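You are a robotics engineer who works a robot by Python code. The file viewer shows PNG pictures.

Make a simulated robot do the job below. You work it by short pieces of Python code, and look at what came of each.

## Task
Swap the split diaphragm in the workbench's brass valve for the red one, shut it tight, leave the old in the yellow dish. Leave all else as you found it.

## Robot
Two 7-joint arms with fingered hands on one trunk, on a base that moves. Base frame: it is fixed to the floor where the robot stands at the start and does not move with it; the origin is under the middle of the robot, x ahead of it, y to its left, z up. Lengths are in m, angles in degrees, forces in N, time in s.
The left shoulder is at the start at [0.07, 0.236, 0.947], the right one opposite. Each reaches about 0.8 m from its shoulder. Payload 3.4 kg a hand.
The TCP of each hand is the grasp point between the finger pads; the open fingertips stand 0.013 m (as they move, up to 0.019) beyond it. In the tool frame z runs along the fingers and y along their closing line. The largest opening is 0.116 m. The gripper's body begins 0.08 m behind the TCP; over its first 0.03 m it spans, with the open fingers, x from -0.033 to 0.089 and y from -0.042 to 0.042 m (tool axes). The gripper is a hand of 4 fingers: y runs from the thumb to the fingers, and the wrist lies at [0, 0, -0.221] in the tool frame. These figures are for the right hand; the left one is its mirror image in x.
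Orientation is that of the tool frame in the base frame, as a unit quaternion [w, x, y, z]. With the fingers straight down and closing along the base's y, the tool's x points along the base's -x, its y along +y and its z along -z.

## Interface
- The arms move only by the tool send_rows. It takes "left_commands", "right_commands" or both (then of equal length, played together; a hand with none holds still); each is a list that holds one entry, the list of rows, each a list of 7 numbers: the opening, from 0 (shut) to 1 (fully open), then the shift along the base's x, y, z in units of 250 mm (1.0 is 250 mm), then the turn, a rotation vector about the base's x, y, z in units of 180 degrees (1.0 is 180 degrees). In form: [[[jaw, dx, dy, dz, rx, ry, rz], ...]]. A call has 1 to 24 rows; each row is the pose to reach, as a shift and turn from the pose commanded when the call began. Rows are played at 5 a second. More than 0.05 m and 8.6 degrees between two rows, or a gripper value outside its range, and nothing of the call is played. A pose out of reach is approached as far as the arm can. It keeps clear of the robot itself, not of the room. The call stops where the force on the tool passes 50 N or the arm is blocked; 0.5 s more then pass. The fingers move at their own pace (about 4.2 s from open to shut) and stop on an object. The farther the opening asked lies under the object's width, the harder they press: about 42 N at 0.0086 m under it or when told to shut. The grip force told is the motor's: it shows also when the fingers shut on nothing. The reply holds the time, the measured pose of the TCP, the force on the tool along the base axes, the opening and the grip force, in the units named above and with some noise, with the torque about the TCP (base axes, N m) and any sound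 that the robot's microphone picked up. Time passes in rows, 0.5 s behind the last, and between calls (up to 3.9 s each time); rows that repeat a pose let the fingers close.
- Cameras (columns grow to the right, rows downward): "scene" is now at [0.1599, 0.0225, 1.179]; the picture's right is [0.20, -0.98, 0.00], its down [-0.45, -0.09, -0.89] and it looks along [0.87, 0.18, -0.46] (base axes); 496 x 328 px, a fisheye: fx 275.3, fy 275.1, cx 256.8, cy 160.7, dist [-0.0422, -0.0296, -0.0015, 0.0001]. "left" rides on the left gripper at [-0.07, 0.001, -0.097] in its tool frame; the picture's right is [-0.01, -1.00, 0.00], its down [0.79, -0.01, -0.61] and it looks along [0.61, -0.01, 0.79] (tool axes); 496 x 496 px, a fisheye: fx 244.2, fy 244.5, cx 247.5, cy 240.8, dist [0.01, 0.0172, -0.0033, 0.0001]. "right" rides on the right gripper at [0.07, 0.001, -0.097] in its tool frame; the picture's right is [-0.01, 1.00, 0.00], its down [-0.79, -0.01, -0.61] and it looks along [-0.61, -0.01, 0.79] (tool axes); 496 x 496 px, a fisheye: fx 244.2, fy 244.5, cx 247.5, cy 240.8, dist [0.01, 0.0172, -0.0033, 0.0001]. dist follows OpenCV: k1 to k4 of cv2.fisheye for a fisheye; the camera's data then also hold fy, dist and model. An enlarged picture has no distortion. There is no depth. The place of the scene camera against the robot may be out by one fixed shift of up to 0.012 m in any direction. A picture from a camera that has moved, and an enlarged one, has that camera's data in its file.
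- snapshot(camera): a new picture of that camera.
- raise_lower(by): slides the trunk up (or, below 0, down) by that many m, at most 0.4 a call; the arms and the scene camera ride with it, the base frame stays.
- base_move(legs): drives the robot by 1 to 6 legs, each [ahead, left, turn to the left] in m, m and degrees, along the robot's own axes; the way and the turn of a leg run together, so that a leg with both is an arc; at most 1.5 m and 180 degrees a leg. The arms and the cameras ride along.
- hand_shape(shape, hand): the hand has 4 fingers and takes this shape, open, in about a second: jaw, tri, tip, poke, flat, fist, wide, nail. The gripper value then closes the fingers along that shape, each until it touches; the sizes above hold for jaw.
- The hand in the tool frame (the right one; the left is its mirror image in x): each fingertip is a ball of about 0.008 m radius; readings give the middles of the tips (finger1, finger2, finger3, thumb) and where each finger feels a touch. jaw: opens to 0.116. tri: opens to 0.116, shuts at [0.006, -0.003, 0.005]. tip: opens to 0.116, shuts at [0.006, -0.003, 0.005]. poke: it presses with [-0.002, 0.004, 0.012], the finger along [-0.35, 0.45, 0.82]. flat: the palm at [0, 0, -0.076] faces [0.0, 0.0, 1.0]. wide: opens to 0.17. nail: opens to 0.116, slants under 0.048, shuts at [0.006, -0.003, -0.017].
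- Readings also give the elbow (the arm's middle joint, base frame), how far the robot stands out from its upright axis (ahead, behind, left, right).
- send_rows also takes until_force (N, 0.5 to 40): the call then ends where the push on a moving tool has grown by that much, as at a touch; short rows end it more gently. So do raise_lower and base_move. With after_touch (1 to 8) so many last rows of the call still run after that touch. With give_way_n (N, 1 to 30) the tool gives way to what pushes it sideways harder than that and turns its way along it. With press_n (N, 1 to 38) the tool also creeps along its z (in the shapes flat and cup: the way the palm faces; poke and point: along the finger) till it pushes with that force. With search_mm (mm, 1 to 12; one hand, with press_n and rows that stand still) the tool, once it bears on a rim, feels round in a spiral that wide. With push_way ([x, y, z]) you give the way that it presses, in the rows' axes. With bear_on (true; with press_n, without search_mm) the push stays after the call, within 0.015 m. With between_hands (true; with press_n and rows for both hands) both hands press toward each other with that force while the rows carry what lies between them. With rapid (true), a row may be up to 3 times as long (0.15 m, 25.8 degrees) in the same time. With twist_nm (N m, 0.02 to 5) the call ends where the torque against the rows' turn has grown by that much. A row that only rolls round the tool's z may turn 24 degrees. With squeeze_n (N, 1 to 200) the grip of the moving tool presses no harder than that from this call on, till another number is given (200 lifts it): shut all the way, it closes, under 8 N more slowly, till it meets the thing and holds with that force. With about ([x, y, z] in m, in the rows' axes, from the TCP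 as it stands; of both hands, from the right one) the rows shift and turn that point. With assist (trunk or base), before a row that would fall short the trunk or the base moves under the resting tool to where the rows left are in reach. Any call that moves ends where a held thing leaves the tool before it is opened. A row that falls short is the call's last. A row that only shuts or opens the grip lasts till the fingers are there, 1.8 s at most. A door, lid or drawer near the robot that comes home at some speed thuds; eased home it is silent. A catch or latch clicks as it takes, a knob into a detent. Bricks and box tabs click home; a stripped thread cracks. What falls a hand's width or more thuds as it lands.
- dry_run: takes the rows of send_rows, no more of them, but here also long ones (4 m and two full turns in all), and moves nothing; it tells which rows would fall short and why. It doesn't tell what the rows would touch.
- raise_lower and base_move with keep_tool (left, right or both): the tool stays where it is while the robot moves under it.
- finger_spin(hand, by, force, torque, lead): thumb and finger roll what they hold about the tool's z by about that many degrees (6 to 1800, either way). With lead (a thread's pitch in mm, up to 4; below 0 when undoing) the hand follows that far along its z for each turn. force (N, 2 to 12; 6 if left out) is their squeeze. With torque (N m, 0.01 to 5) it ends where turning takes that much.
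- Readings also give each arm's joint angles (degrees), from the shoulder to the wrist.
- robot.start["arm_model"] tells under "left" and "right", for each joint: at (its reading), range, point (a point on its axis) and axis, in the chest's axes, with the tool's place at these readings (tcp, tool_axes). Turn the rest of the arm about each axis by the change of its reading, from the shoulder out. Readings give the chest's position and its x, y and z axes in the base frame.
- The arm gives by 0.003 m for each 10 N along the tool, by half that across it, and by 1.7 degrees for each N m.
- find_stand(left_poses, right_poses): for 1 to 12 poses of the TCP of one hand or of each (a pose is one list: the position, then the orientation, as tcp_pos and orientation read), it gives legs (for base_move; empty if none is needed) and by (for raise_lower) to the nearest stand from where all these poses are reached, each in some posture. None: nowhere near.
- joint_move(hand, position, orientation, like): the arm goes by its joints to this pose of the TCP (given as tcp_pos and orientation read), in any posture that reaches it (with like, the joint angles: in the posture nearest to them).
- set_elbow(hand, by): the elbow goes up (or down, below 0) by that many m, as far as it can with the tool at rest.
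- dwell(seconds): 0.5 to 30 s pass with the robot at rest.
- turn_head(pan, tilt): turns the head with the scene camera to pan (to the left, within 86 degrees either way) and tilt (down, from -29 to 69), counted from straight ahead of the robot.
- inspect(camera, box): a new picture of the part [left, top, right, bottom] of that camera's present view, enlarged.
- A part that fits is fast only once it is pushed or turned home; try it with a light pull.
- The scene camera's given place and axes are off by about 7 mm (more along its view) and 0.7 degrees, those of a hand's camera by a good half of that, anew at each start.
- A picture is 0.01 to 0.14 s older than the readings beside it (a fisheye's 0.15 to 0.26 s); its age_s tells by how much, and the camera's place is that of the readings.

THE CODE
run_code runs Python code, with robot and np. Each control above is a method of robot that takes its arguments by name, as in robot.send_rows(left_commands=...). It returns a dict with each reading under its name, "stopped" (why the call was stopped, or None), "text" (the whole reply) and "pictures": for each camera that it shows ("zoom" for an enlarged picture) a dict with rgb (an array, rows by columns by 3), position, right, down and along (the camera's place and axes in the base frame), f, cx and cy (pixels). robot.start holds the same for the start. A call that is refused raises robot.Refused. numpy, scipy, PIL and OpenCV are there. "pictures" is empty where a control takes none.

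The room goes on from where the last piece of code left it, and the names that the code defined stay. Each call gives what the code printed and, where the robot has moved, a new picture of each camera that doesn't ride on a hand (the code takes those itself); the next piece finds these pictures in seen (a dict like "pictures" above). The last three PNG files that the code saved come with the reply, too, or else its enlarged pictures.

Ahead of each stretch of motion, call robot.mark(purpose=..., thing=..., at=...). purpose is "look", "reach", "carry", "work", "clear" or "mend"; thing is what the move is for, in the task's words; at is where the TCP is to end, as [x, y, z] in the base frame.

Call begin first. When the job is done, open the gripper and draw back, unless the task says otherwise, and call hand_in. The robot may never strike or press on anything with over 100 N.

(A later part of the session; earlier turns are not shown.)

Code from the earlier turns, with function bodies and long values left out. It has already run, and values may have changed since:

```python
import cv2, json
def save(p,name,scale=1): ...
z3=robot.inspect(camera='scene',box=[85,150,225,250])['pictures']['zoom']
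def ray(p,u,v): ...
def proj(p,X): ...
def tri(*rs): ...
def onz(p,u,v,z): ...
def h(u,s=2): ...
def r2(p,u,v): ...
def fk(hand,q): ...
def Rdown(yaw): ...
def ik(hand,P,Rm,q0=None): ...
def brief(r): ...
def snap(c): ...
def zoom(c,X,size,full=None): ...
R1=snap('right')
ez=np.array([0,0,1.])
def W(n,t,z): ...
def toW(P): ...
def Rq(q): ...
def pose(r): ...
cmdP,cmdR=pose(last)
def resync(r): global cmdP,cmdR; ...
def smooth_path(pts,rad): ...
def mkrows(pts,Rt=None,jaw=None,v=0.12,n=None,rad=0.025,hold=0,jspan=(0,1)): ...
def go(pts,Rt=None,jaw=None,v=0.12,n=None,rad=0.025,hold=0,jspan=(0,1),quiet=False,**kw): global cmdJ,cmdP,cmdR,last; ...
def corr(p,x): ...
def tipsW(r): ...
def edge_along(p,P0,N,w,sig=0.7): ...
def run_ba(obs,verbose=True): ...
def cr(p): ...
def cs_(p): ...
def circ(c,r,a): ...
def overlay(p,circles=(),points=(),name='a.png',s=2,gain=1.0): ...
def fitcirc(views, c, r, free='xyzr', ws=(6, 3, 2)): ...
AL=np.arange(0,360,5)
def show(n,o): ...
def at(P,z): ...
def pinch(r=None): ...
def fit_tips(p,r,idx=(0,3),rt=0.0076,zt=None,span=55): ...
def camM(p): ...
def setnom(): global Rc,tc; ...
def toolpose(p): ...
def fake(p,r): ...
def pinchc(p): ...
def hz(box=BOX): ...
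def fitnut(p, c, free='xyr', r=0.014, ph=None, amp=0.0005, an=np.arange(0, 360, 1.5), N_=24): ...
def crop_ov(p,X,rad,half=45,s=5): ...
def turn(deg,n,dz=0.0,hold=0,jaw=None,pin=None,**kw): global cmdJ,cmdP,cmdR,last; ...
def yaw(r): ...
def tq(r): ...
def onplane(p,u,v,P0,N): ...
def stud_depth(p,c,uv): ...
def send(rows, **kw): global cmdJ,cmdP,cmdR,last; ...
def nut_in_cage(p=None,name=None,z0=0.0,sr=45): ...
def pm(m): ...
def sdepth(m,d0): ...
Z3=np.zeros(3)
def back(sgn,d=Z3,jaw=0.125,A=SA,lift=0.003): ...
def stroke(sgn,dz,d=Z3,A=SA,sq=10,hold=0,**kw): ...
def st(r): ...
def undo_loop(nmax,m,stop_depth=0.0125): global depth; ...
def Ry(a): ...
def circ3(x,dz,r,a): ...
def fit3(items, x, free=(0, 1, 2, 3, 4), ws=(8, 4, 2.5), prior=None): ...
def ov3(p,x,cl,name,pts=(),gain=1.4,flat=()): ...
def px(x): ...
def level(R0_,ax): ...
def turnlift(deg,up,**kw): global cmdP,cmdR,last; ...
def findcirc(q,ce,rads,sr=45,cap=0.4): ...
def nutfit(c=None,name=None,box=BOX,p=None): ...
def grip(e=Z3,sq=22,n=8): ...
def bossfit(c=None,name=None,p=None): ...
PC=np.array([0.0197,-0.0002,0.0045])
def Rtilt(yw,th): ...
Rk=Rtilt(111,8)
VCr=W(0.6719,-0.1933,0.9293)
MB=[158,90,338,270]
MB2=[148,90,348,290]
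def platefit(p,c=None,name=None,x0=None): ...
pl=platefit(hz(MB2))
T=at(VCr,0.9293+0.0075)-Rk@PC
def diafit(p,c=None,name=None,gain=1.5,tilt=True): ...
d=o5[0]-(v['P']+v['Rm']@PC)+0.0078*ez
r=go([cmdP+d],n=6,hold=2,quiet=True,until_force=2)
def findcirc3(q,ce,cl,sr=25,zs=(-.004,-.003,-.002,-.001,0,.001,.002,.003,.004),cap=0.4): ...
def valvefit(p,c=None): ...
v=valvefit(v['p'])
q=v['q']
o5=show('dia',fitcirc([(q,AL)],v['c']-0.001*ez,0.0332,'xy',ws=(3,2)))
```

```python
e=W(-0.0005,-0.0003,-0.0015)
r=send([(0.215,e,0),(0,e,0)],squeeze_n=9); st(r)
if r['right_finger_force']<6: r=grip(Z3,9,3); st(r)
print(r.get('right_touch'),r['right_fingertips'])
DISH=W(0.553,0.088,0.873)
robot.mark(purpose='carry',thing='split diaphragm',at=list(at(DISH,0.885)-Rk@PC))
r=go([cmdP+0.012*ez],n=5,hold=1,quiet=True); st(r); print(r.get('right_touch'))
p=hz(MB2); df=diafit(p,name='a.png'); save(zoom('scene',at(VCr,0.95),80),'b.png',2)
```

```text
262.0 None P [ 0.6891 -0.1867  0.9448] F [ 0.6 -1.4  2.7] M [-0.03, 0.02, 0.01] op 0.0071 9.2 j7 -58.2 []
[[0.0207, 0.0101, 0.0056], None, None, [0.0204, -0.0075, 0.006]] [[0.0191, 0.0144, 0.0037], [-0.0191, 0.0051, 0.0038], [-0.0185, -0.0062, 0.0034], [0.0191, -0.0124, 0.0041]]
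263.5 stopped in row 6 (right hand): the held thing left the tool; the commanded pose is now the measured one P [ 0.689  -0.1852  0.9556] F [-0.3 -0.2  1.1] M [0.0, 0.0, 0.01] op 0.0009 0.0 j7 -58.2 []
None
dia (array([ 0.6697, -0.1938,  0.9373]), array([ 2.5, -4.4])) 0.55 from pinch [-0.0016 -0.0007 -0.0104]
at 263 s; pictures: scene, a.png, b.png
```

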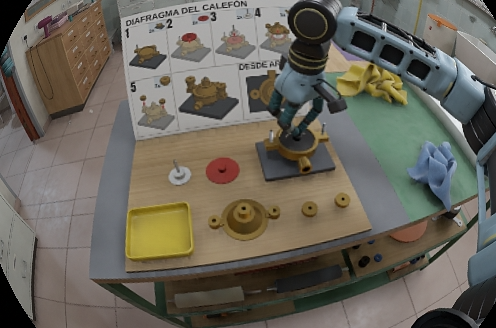

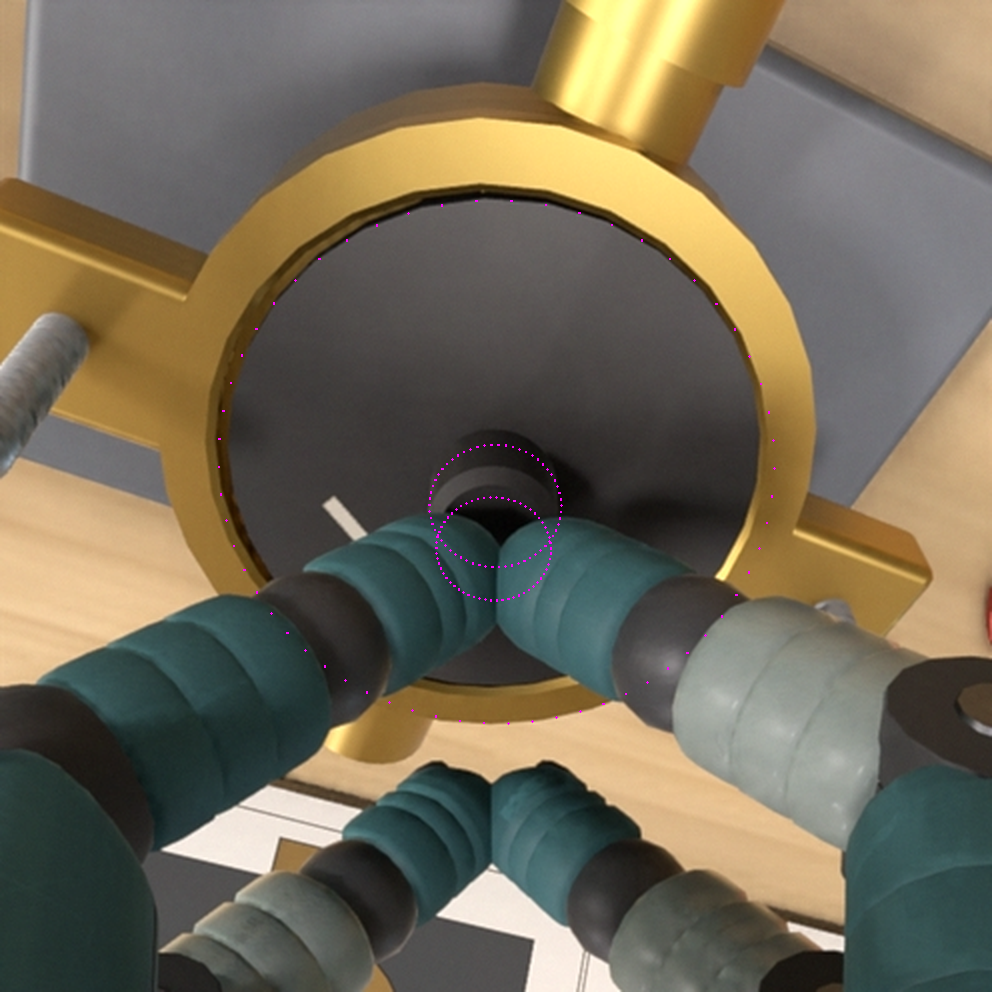

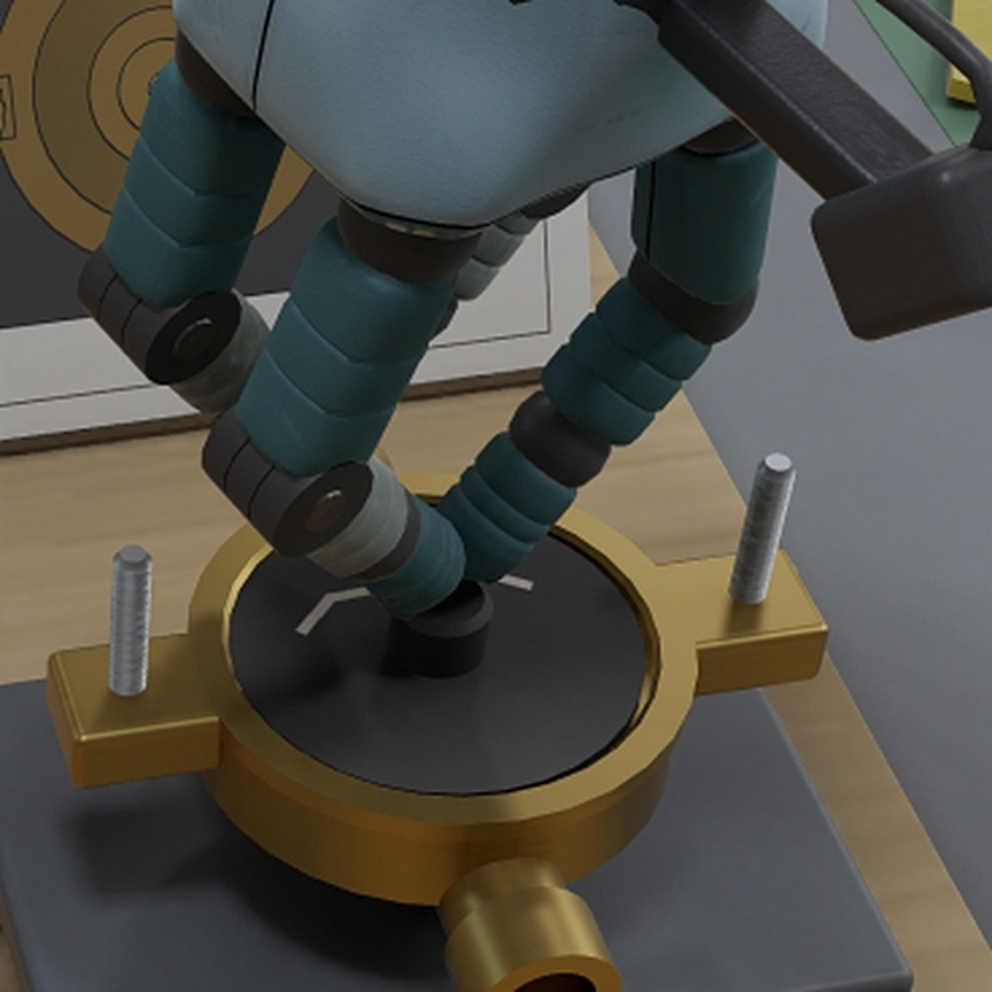

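```python
robot.mark(purpose='mend',thing='split diaphragm',at=list(cmdP-0.03*ez))
r=robot.hand_shape(shape='nail',hand='right'); last=r; brief(r); cmdJ=1.0
r=send([(0.23,Z3,0)]); 
while r['right_opening']>0.030: r=send([(0.23,Z3,0)]*3)
brief(r)
p=hz([128,120,368,360]); save(p,'a.png',2); sN=zoom('scene',at(VCr,0.97),60); save(sN,'b.png',2)
```

```text
clock: 264.4
right_tcp_pos: [0.701, 0.133, 0.9553]
right_orientation: [0.066, -0.395, 0.916, 0.027]
right_force: [0.6, 0.6, -0.4]
right_moment: [0.0, 0.02, 0.0]
right_opening: 0.1154
right_finger_force: 0.0
right_shape: nail
right_fingertips: [[0.0186, 0.0621, 0.0062], [-0.0194, 0.0622, 0.0058], [-0.0191, -0.0627, 0.0056], [0.0194, -0.0632, 0.0061]]
right_joint angles: [97.8, 44.1, -85.5, 96.7, 92.2, -92.2, -58.2]
robot x, y, heading: [0.1652, 0.067, 25.8]
chest position: [0.1633, 0.0653, 1.0923]
clock: 266.5
right_tcp_pos: [0.701, 0.133, 0.9553]
right_orientation: [0.066, -0.395, 0.916, 0.027]
right_force: [0.3, 0.6, 0.9]
right_mean force: [0.09, 0.15, -0.09]
right_moment: [-0.01, -0.01, -0.01]
right_opening: 0.0259
right_finger_force: 0.1
right_shape: nail
right_fingertips: [[0.0183, 0.021, -0.0174], [-0.0188, 0.0217, -0.0166], [-0.0197, -0.0208, -0.017], [0.0196, -0.0215, -0.0167]]
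right_joint angles: [97.8, 44.1, -85.4, 96.7, 92.2, -92.2, -58.2]
right joints allow a turn about the tool's z of: [230.0, -110.0]
robot x, y, heading: [0.1652, 0.067, 25.8]
chest position: [0.1633, 0.0653, 1.0923]
at 266 s; pictures: scene, a.png, b.png
```

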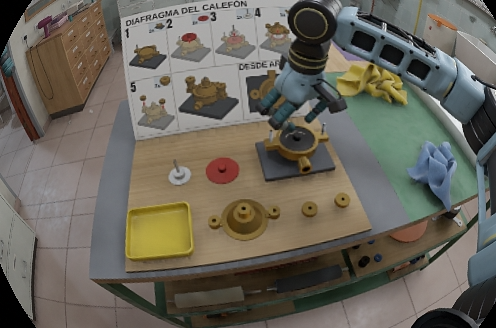

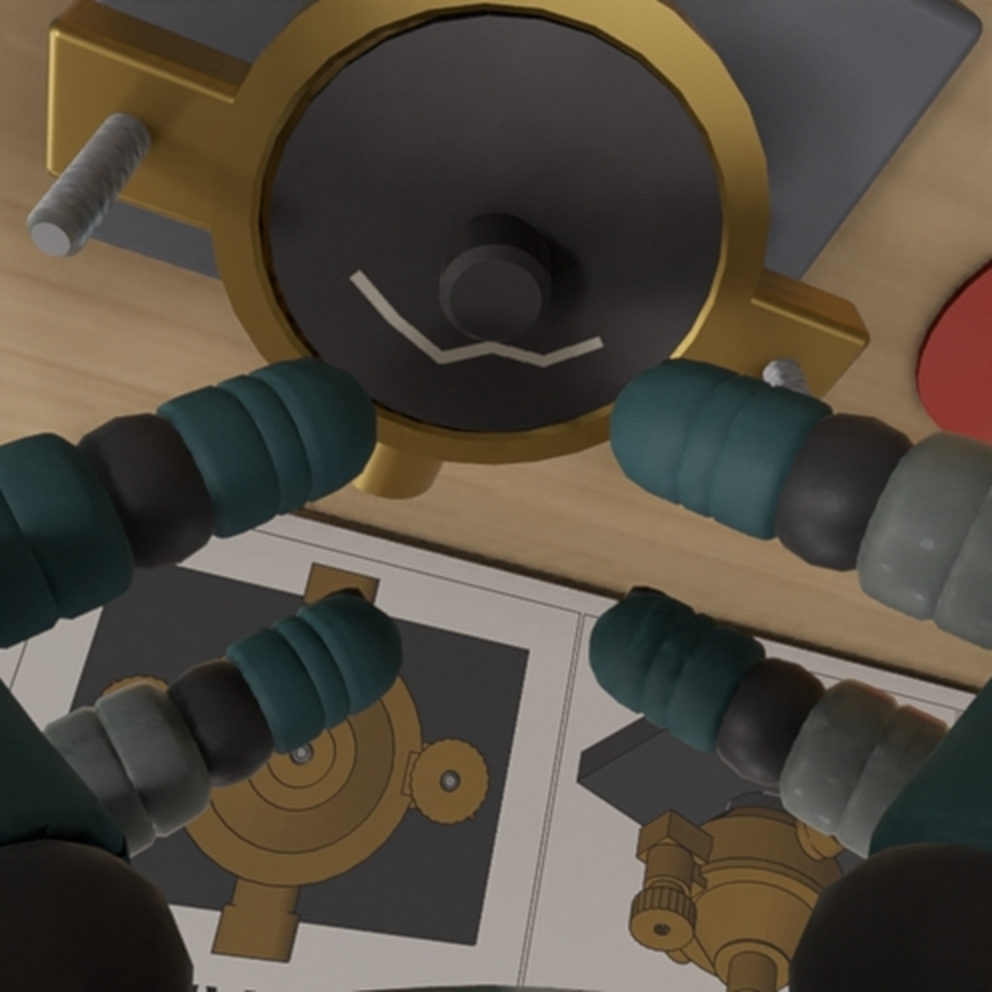

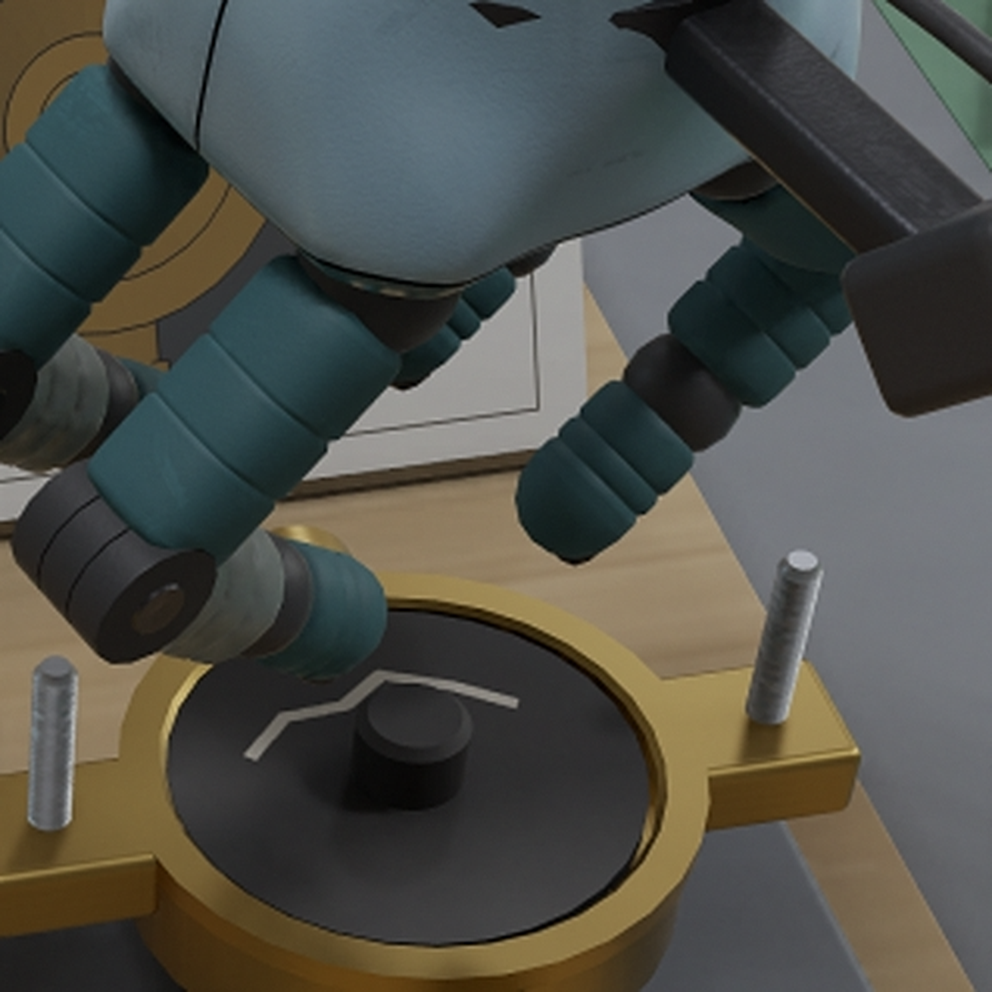

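```python
PCtip=PC.copy(); PC=np.array([0.0194,-0.0002,-0.017])
v=valvefit(hz(MB)); q=v['q']
o5=show('dia',fitcirc([(q,AL)],v['c']-0.001*ez,0.0332,'xy',ws=(3,2)))
resync(last); Rn=Rtilt(111,3)
d=o5[0]+0.0115*ez-(v['P']+Rn@PC)
r=go([cmdP+d],Rt=Rn,n=7,hold=2,quiet=True,until_force=3); st(r); print(r.get('right_touch'))
NB=[128,90,368,330]
v=valvefit(hz(NB)); q=v['q']
o5=show('dia',fitcirc([(q,AL)],v['c']-0.001*ez,0.0332,'xy',ws=(3,2))); e=o5[0]-(v['P']+v['Rm']@PC); print(toW(e),v['Rm'].T@e)
overlay(q,[(v['c'],0.0405),(o5[0],o5[1]),(o5[0],0.008),(o5[0]+0.0105*ez,0.0065)],[v['P']+v['Rm']@PC],gain=2.0); save(zoom('scene',at(VCr,0.95),70),'b.png',2)
```

```text
rim [ 0.6711 -0.1945  0.9301] 0.42 from pinch [ 0.0024 -0.0002 -0.0385]
dia [ 0.6708 -0.1938  0.9291] r 0.0332 res 0.28 72
268.6 None P [ 0.6903 -0.1842  0.9256] F [-0.2  0.3 -0. ] M [0.0, -0.01, 0.02] op 0.027 0.1 j7 -59.6 []
None
rim [ 0.672  -0.1949  0.9311] 0.4 from pinch [ 0.0007 -0.001  -0.0114]
dia [ 0.6717 -0.1941  0.9301] r 0.0332 res 0.4 70
[ 0.0004 -0.0002 -0.0124] [ 0.0005 -0.0003  0.0124]
at 269 s; pictures: scene, a.png, b.png
```

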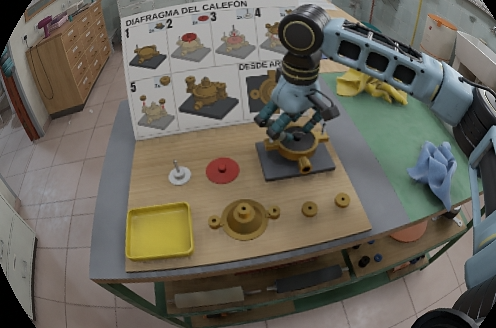

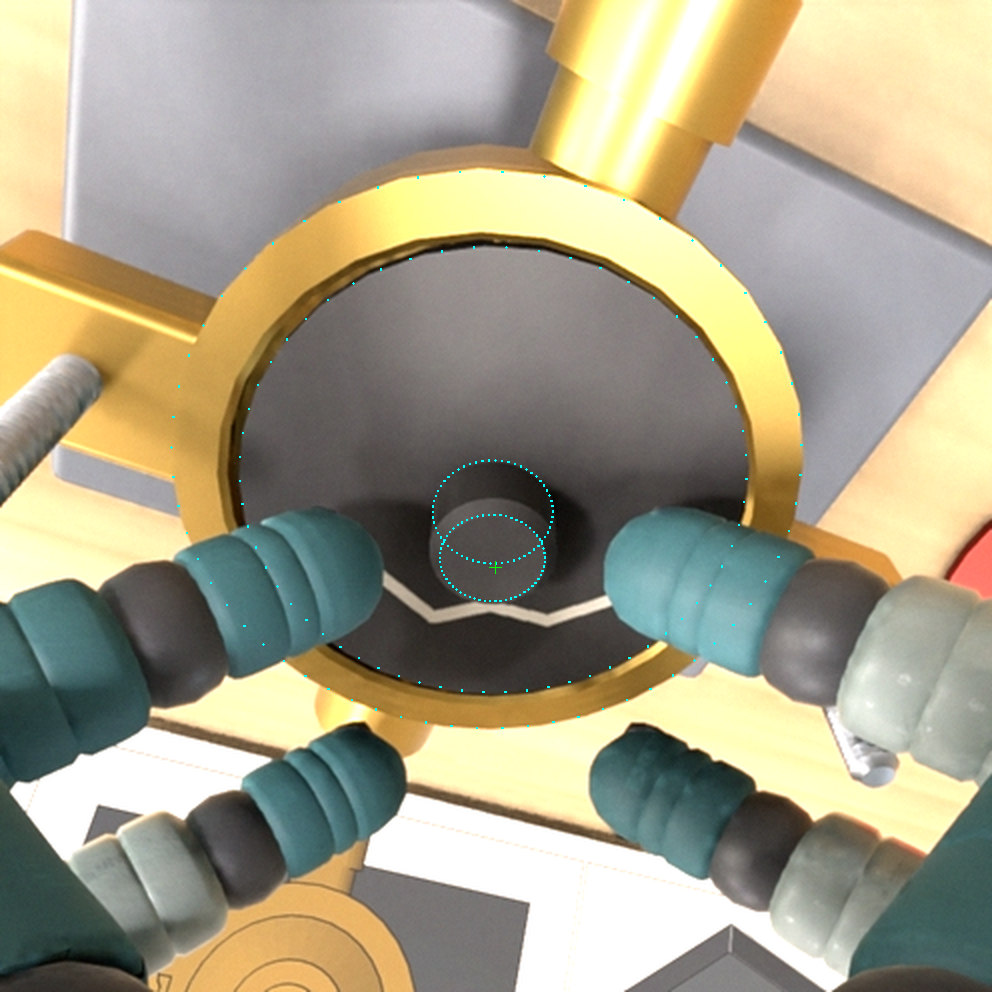

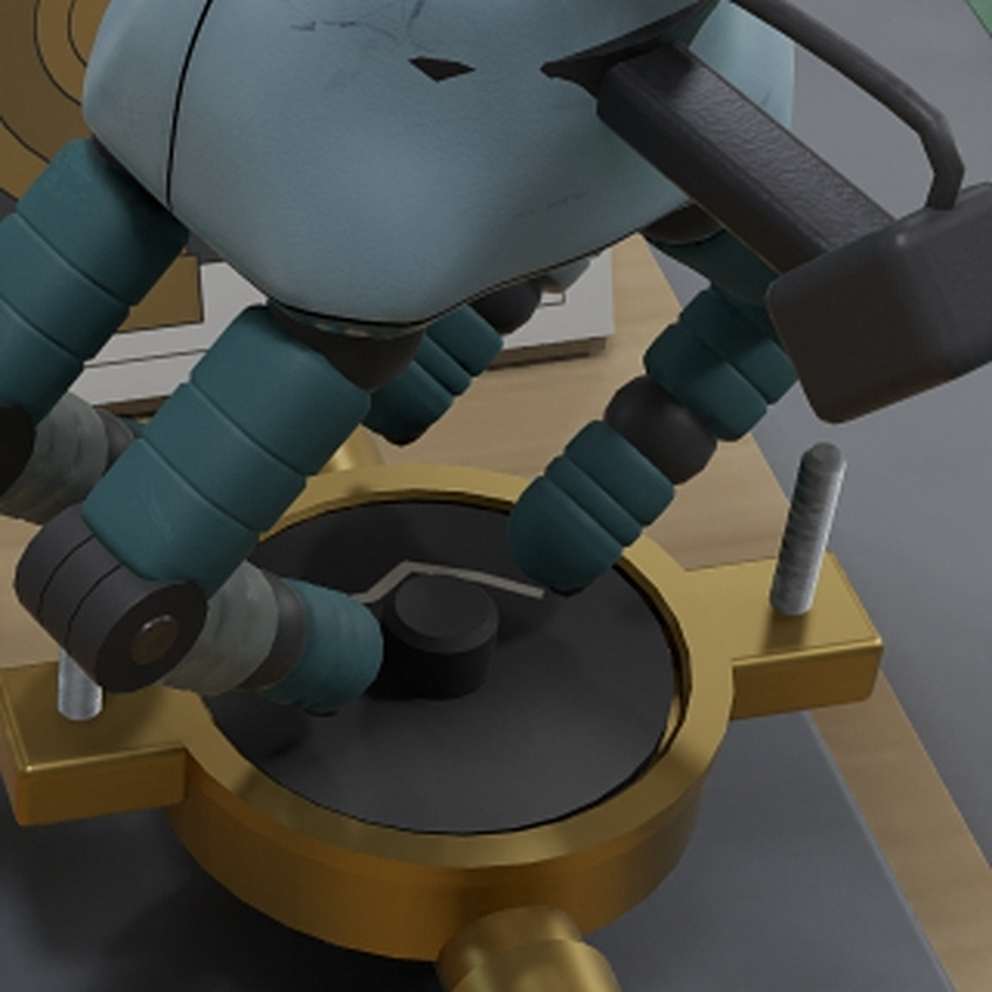

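```python
r=send([(0.23,-0.0015*ez,0),(0.23,-0.003*ez,0),(0.23,-0.003*ez,0)],press_n=3); st(r); print(r.get('right_touch'))
r=send([(0,Z3,0)]*6,press_n=3,squeeze_n=12); brief(r)
v=valvefit(hz(NB)); q=v['q']
o5=show('dia',fitcirc([(q,AL)],v['c']-0.001*ez,0.0332,'xy',ws=(3,2))); e=o5[0]-(v['P']+v['Rm']@PC); print(toW(e),v['Rm'].T@e)
overlay(q,[(v['c'],0.0405),(o5[0],o5[1])],[v['P']+v['Rm']@PC],gain=2.0); save(zoom('scene',at(VCr,0.94),56),'b.png',2)
```

```text
269.5 None P [ 0.6897 -0.1855  0.9211] F [ 0.5 -0.7  3.5] M [-0.04, 0.04, 0.01] op 0.0272 0.1 j7 -59.6 []
[[0.0227, 0.0186, -0.0089], None, None, [0.0228, -0.0206, -0.0087]]
clock: 272.6
right_tcp_pos: [0.7021, 0.1343, 0.9209]
right_orientation: [0.025, -0.396, 0.918, 0.011]
right_force: [-0.2, -1.0, 3.2]
right_mean force: [0.7, -0.5, 3.21]
right_moment: [0.04, 0.06, 0.0]
right_opening: 0.0085
right_finger_force: 12.2
right_shape: nail
right_fingertips: [[0.0189, 0.0131, -0.019], [-0.019, 0.0059, -0.0187], [-0.0189, -0.0057, -0.0188], [0.0189, -0.0139, -0.0188]]
right_touch: [[0.0193, 0.0088, -0.0167], -, -, [0.0184, -0.0089, -0.0183]]
right_joint angles: [94.4, 41.0, -87.1, 92.3, 91.9, -92.9, -59.7]
right joints allow a turn about the tool's z of: [230.0, -110.0]
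robot x, y, heading: [0.1652, 0.067, 25.8]
chest position: [0.1632, 0.0651, 1.0923]
rim [ 0.6719 -0.1963  0.9309] 0.5 from pinch [ 0.0007 -0.0013 -0.0054]
dia [ 0.6718 -0.1954  0.9299] r 0.0332 res 0.42 66
[ 0.0006 -0.0005 -0.0064] [-0.0001 -0.0007  0.0064]
at 273 s; pictures: scene, a.png, b.png
```

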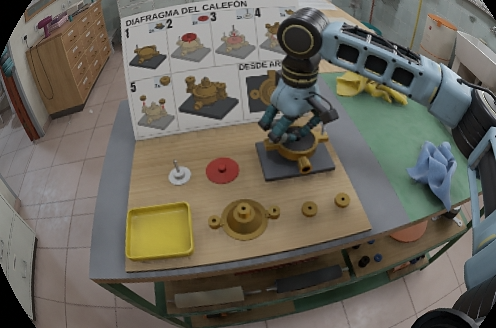

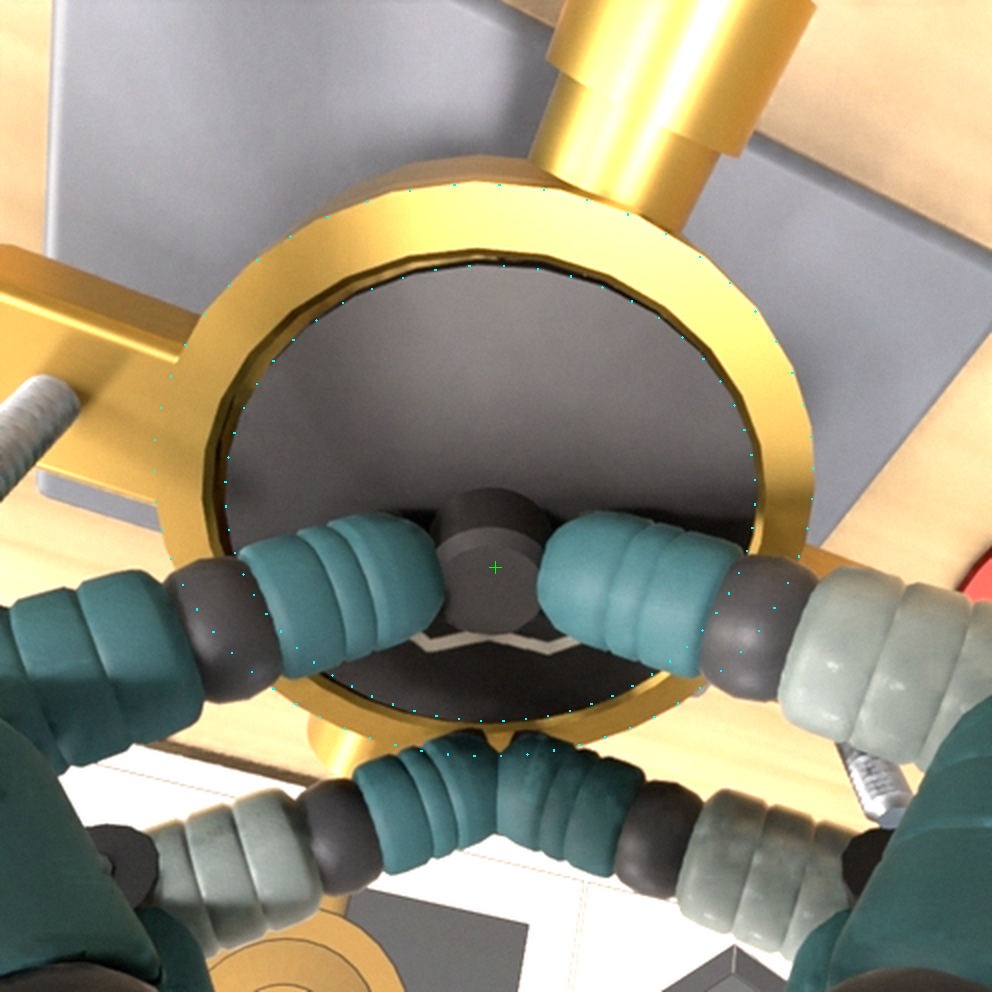

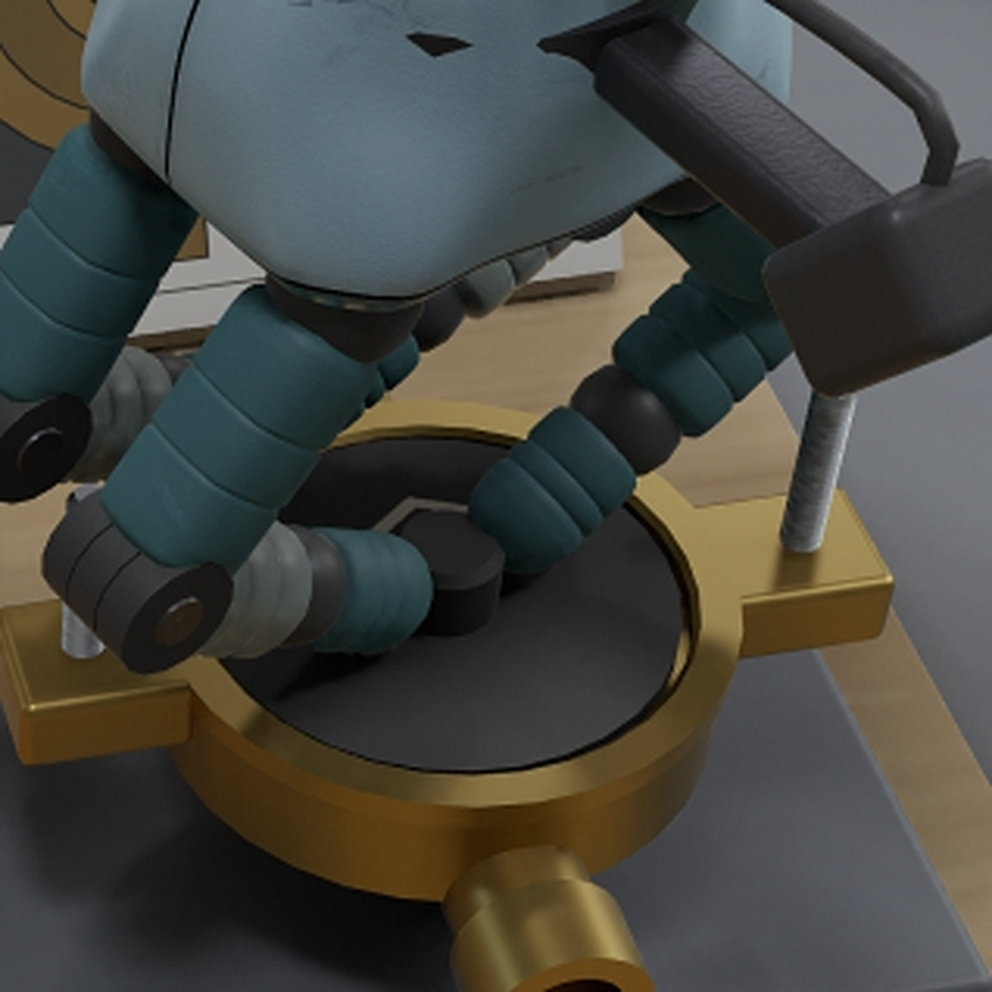

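```python
seat_old=dict(P=pose(last)[0],off=v['off'])
r=send([(0,Z3,0)]*2,press_n=3,squeeze_n=22); st(r); print(r.get('right_touch'),r['right_fingertips'])
r=send([(0,ez*z,0) for z in (0.001,0.0025,0.005,0.008,0.010,0.010)]); st(r); print(r.get('right_touch'),r['right_fingertips'])
p=hz(NB); save(dict(rgb=(np.array(p['rgb'])*1.7).clip(0,255)),'a.png',2); save(zoom('scene',at(VCr,0.945),66),'b.png',2)
```

```text
273.2 None P [ 0.6904 -0.1846  0.9207] F [ 0.4 -1.   3.2] M [0.04, 0.04, -0.01] op 0.008 21.9 j7 -59.7 []
[[0.0185, 0.0067, -0.0178], None, None, [0.0183, -0.0083, -0.0188]] [[0.0193, 0.0119, -0.0191], [-0.0194, 0.0046, -0.0193], [-0.0189, -0.0057, -0.0188], [0.0187, -0.0132, -0.0197]]
274.6 None P [ 0.6909 -0.1866  0.9281] F [-0.9 -0.3 -0.2] M [-0.01, 0.0, -0.01] op 0.0068 10.1 j7 -59.8 []
[[0.018, 0.0082, -0.0171], None, None, [0.0175, -0.0073, -0.0175]] [[0.0187, 0.0131, -0.0176], [-0.0191, 0.0057, -0.0186], [-0.0189, -0.0051, -0.0181], [0.0189, -0.0142, -0.0182]]
at 275 s; pictures: scene, a.png, b.png
```

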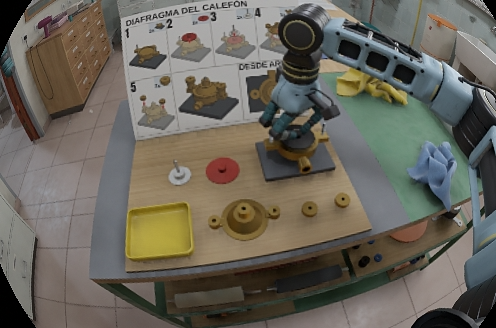

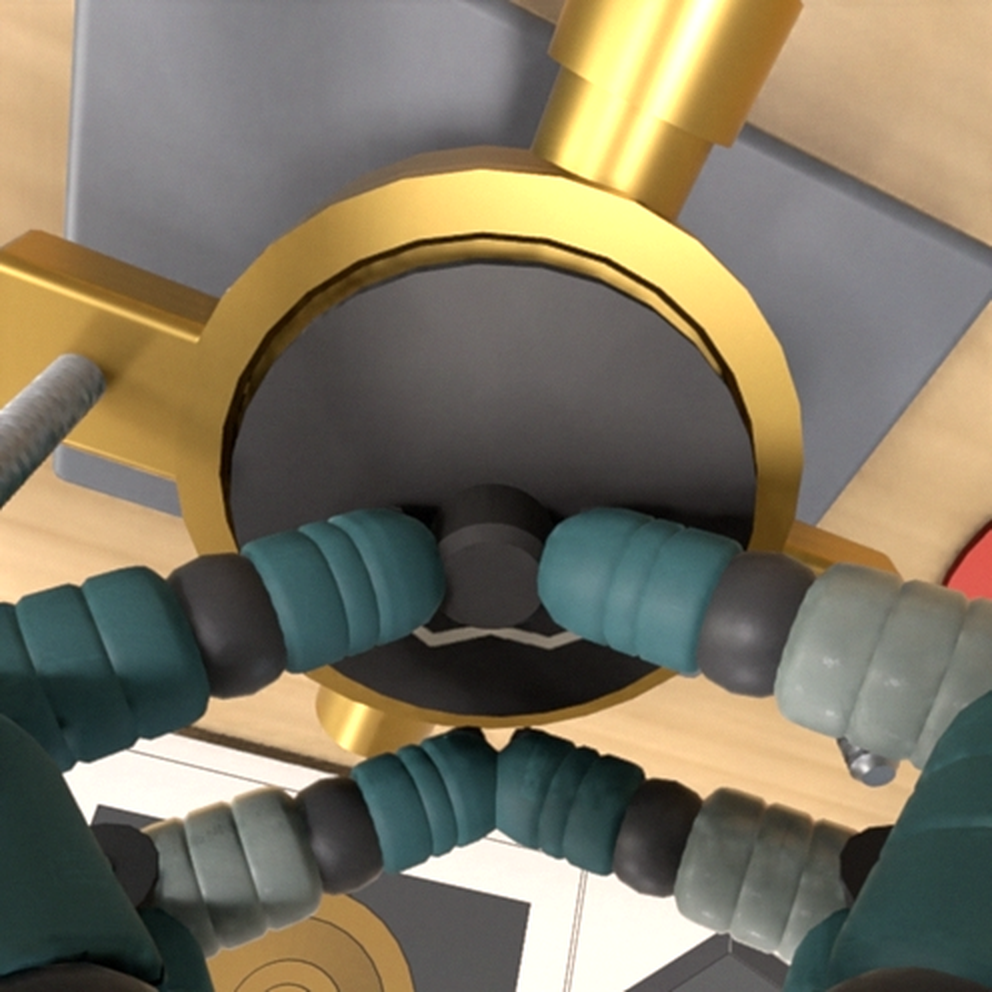

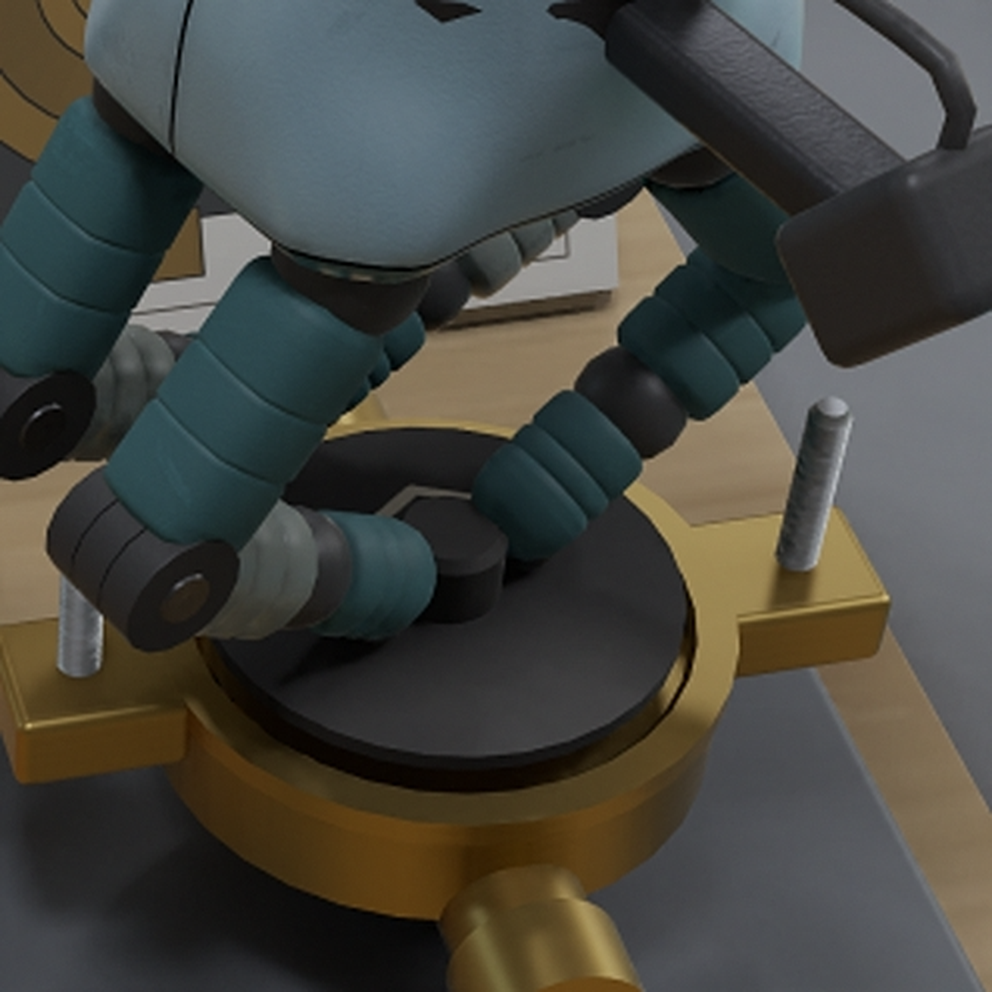

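```python
sd=zoom('scene',at(DISH,0.88),90); q=cs_(sd); save(sd,'a.png',2)
for z in (0.885,0.89,0.895):
    print(z,[toW(onz(cr(R1),h(u),h(v),z))[:2] for u,v in [(780,187),(853,285),(755,347),(683,255)]])
    print(z,[toW(onz(cs_(z3),u,v,z))[:2] for u,v in [(170,338),(81,300),(205,231),(298,270)]])
```

```text
0.885 [array([0.5012, 0.0798]), array([0.5533, 0.151 ]), array([0.606 , 0.0834]), array([0.5513, 0.0226])]
0.885 [array([0.5147, 0.0911]), array([0.5625, 0.1494]), array([0.6173, 0.0909]), array([0.5577, 0.0269])]
0.89 [array([0.5013, 0.0769]), array([0.5524, 0.1467]), array([0.6042, 0.0804]), array([0.5505, 0.0206])]
0.89 [array([0.5087, 0.0886]), array([0.5557, 0.146 ]), array([0.6096, 0.0885]), array([0.551 , 0.0256])]
0.895 [array([0.5013, 0.0739]), array([0.5515, 0.1425]), array([0.6024, 0.0774]), array([0.5496, 0.0187])]
0.895 [array([0.5027, 0.0862]), array([0.5489, 0.1425]), array([0.6018, 0.086 ]), array([0.5443, 0.0242])]
at 275 s; pictures: a.png
```

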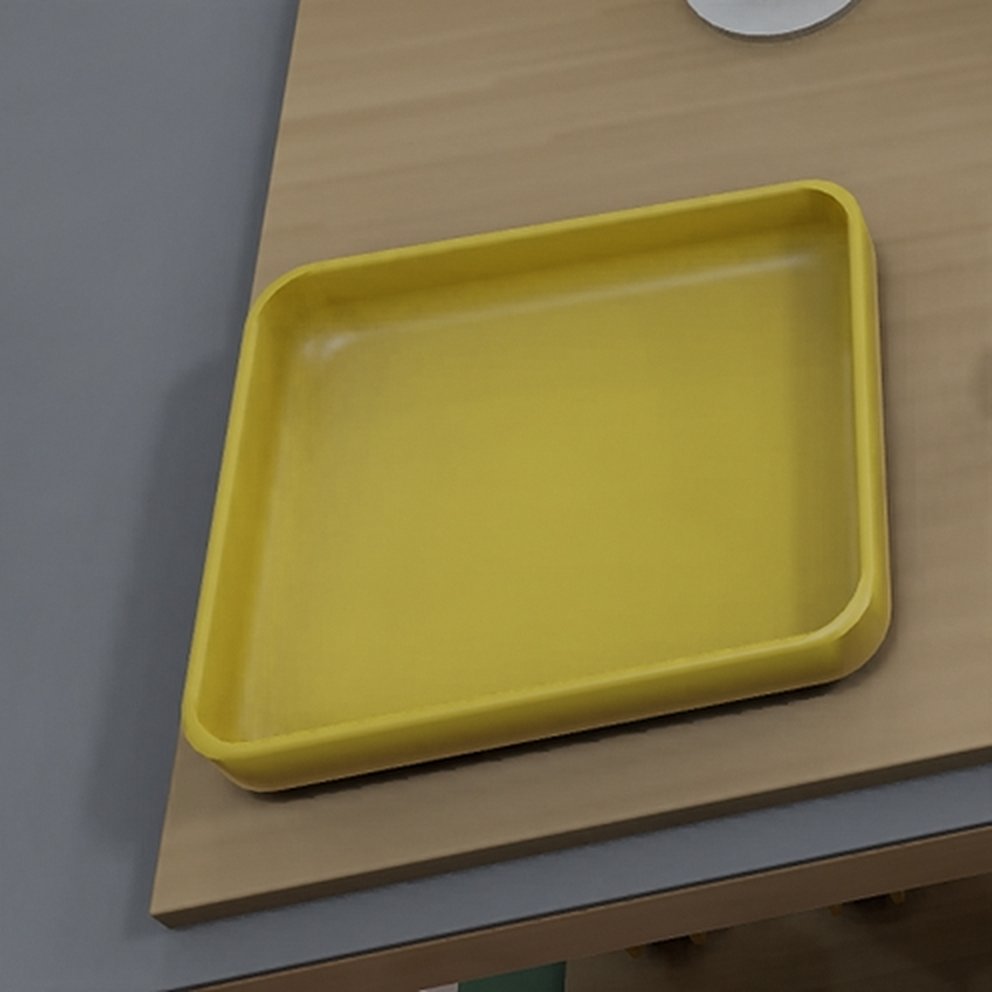

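```python
DISH=W(0.5495,0.081,0.873); Rd=Rtilt(90,3); T=at(DISH,0.873+0.0025+0.0065)-Rd@PC
robot.mark(purpose='carry',thing='split diaphragm',at=list(T))
resync(last)
r=go([at(cmdP,0.985),at(T,0.985),T+0.022*ez],Rt=Rd,v=0.1,rad=0.035,hold=1,quiet=True); st(r); print(r.get('right_touch'))
p=hz([88,60,408,380]); q=cr(p); P,Rm=toolpose(p); c=P+Rm@PC
overlay(q,[(at(c,0.8755),0.0332)],[at(c,0.873),at(P+Rm@np.array([-0.027,0,-0.018]),0.891)],gain=1.2)
sv=zoom('scene',at(VCr,0.935),60); save(sv,'b.png',2)
```

```text
280.0 None P [0.5688 0.0825 0.8887] F [ 0.4 -0.3  0.2] M [0.0, 0.0, 0.04] op 0.0069 9.9 j7 -2.9 []
[[0.0181, 0.0082, -0.0166], None, None, [0.0181, -0.0078, -0.0184]]
at 280 s; pictures: scene, a.png, b.png
```

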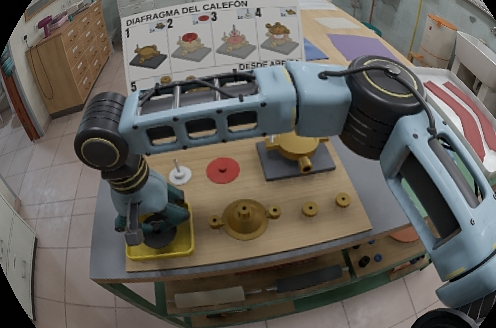

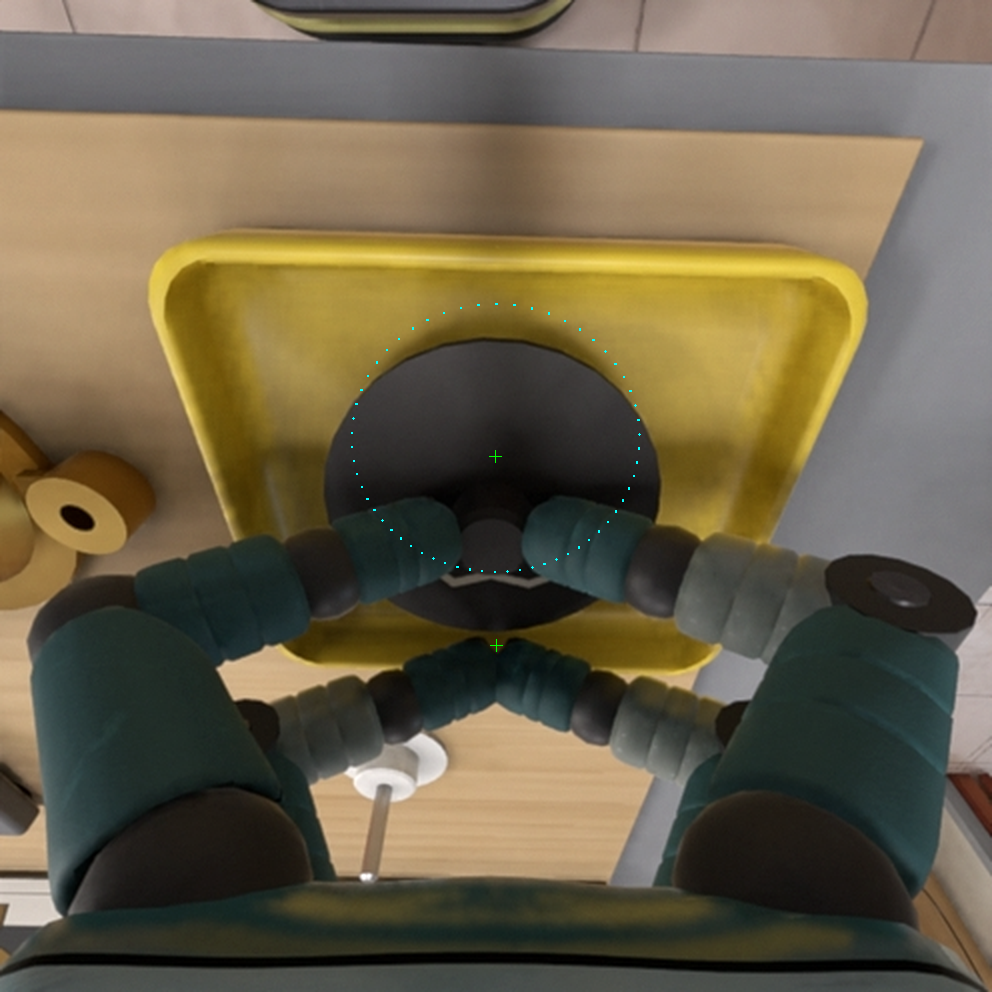

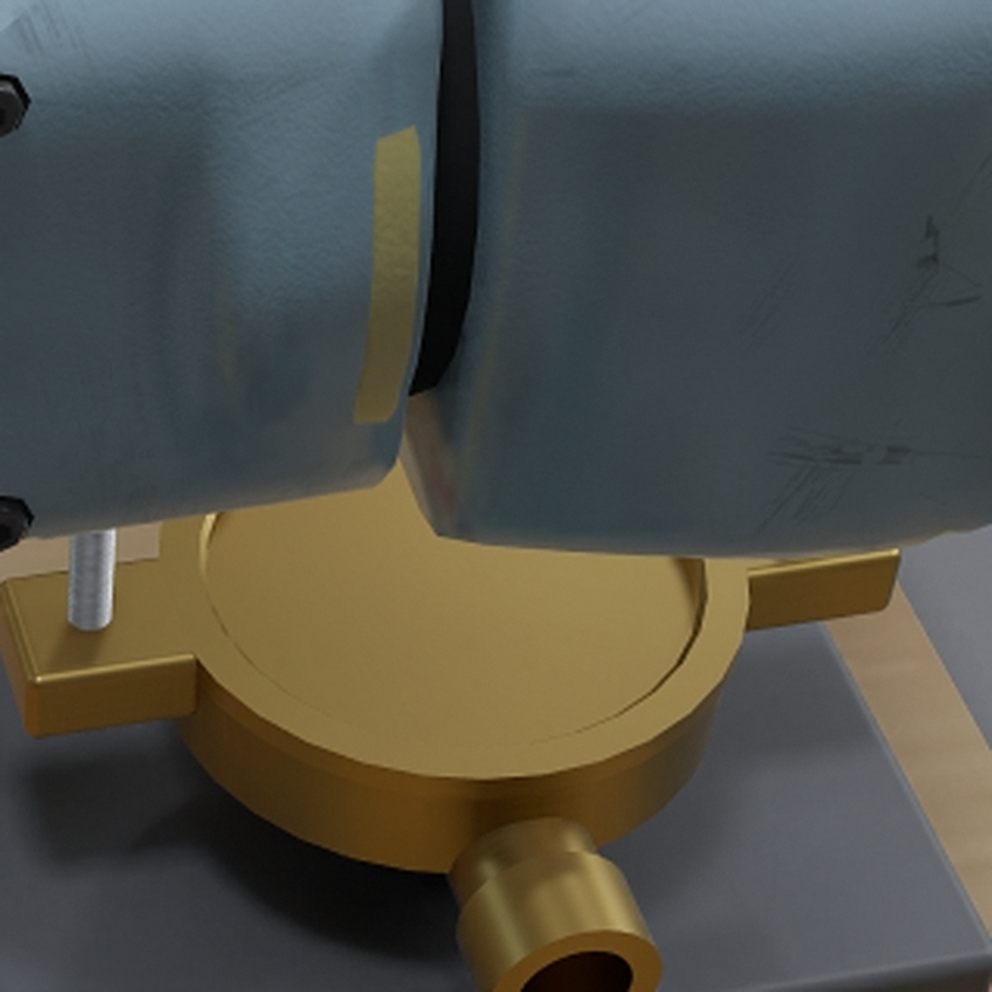

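```python
r=go([T+W(-0.0015,0,-0.003)],n=9,until_force=2,quiet=True); st(r); print(r.get('right_touch'),toW(pose(r)[0]+Rd@PC))
robot.mark(purpose='clear',thing='split diaphragm',at=list(cmdP+0.04*ez))
r=send([(0.22,Z3,0)]); st(r); print(r.get('right_touch'))
p=hz([88,60,408,380]); save(dict(rgb=(np.array(p['rgb'])*1.3).clip(0,255)),'a.png',2)
```

```text
282.2 stopped in row 9 (right hand): the force on the tool changed by as much as was asked; the commanded pose now lies on the row's line, as far along as the tool got P [0.567  0.0825 0.8687] F [-0.6  0.8 -0.2] M [0.05, 0.0, 0.02] op 0.0076 11.9 j7 -2.5 []
[[0.0187, 0.0088, -0.0179], None, None, [0.0179, -0.0078, -0.0177]] [0.5468 0.0823 0.8847]
283.7 None P [0.5675 0.0824 0.8679] F [-0.1 -0.2  0.7] M [0.03, -0.03, -0.02] op 0.0208 0.0 j7 -2.6 []
None
at 284 s; pictures: scene, a.png
```

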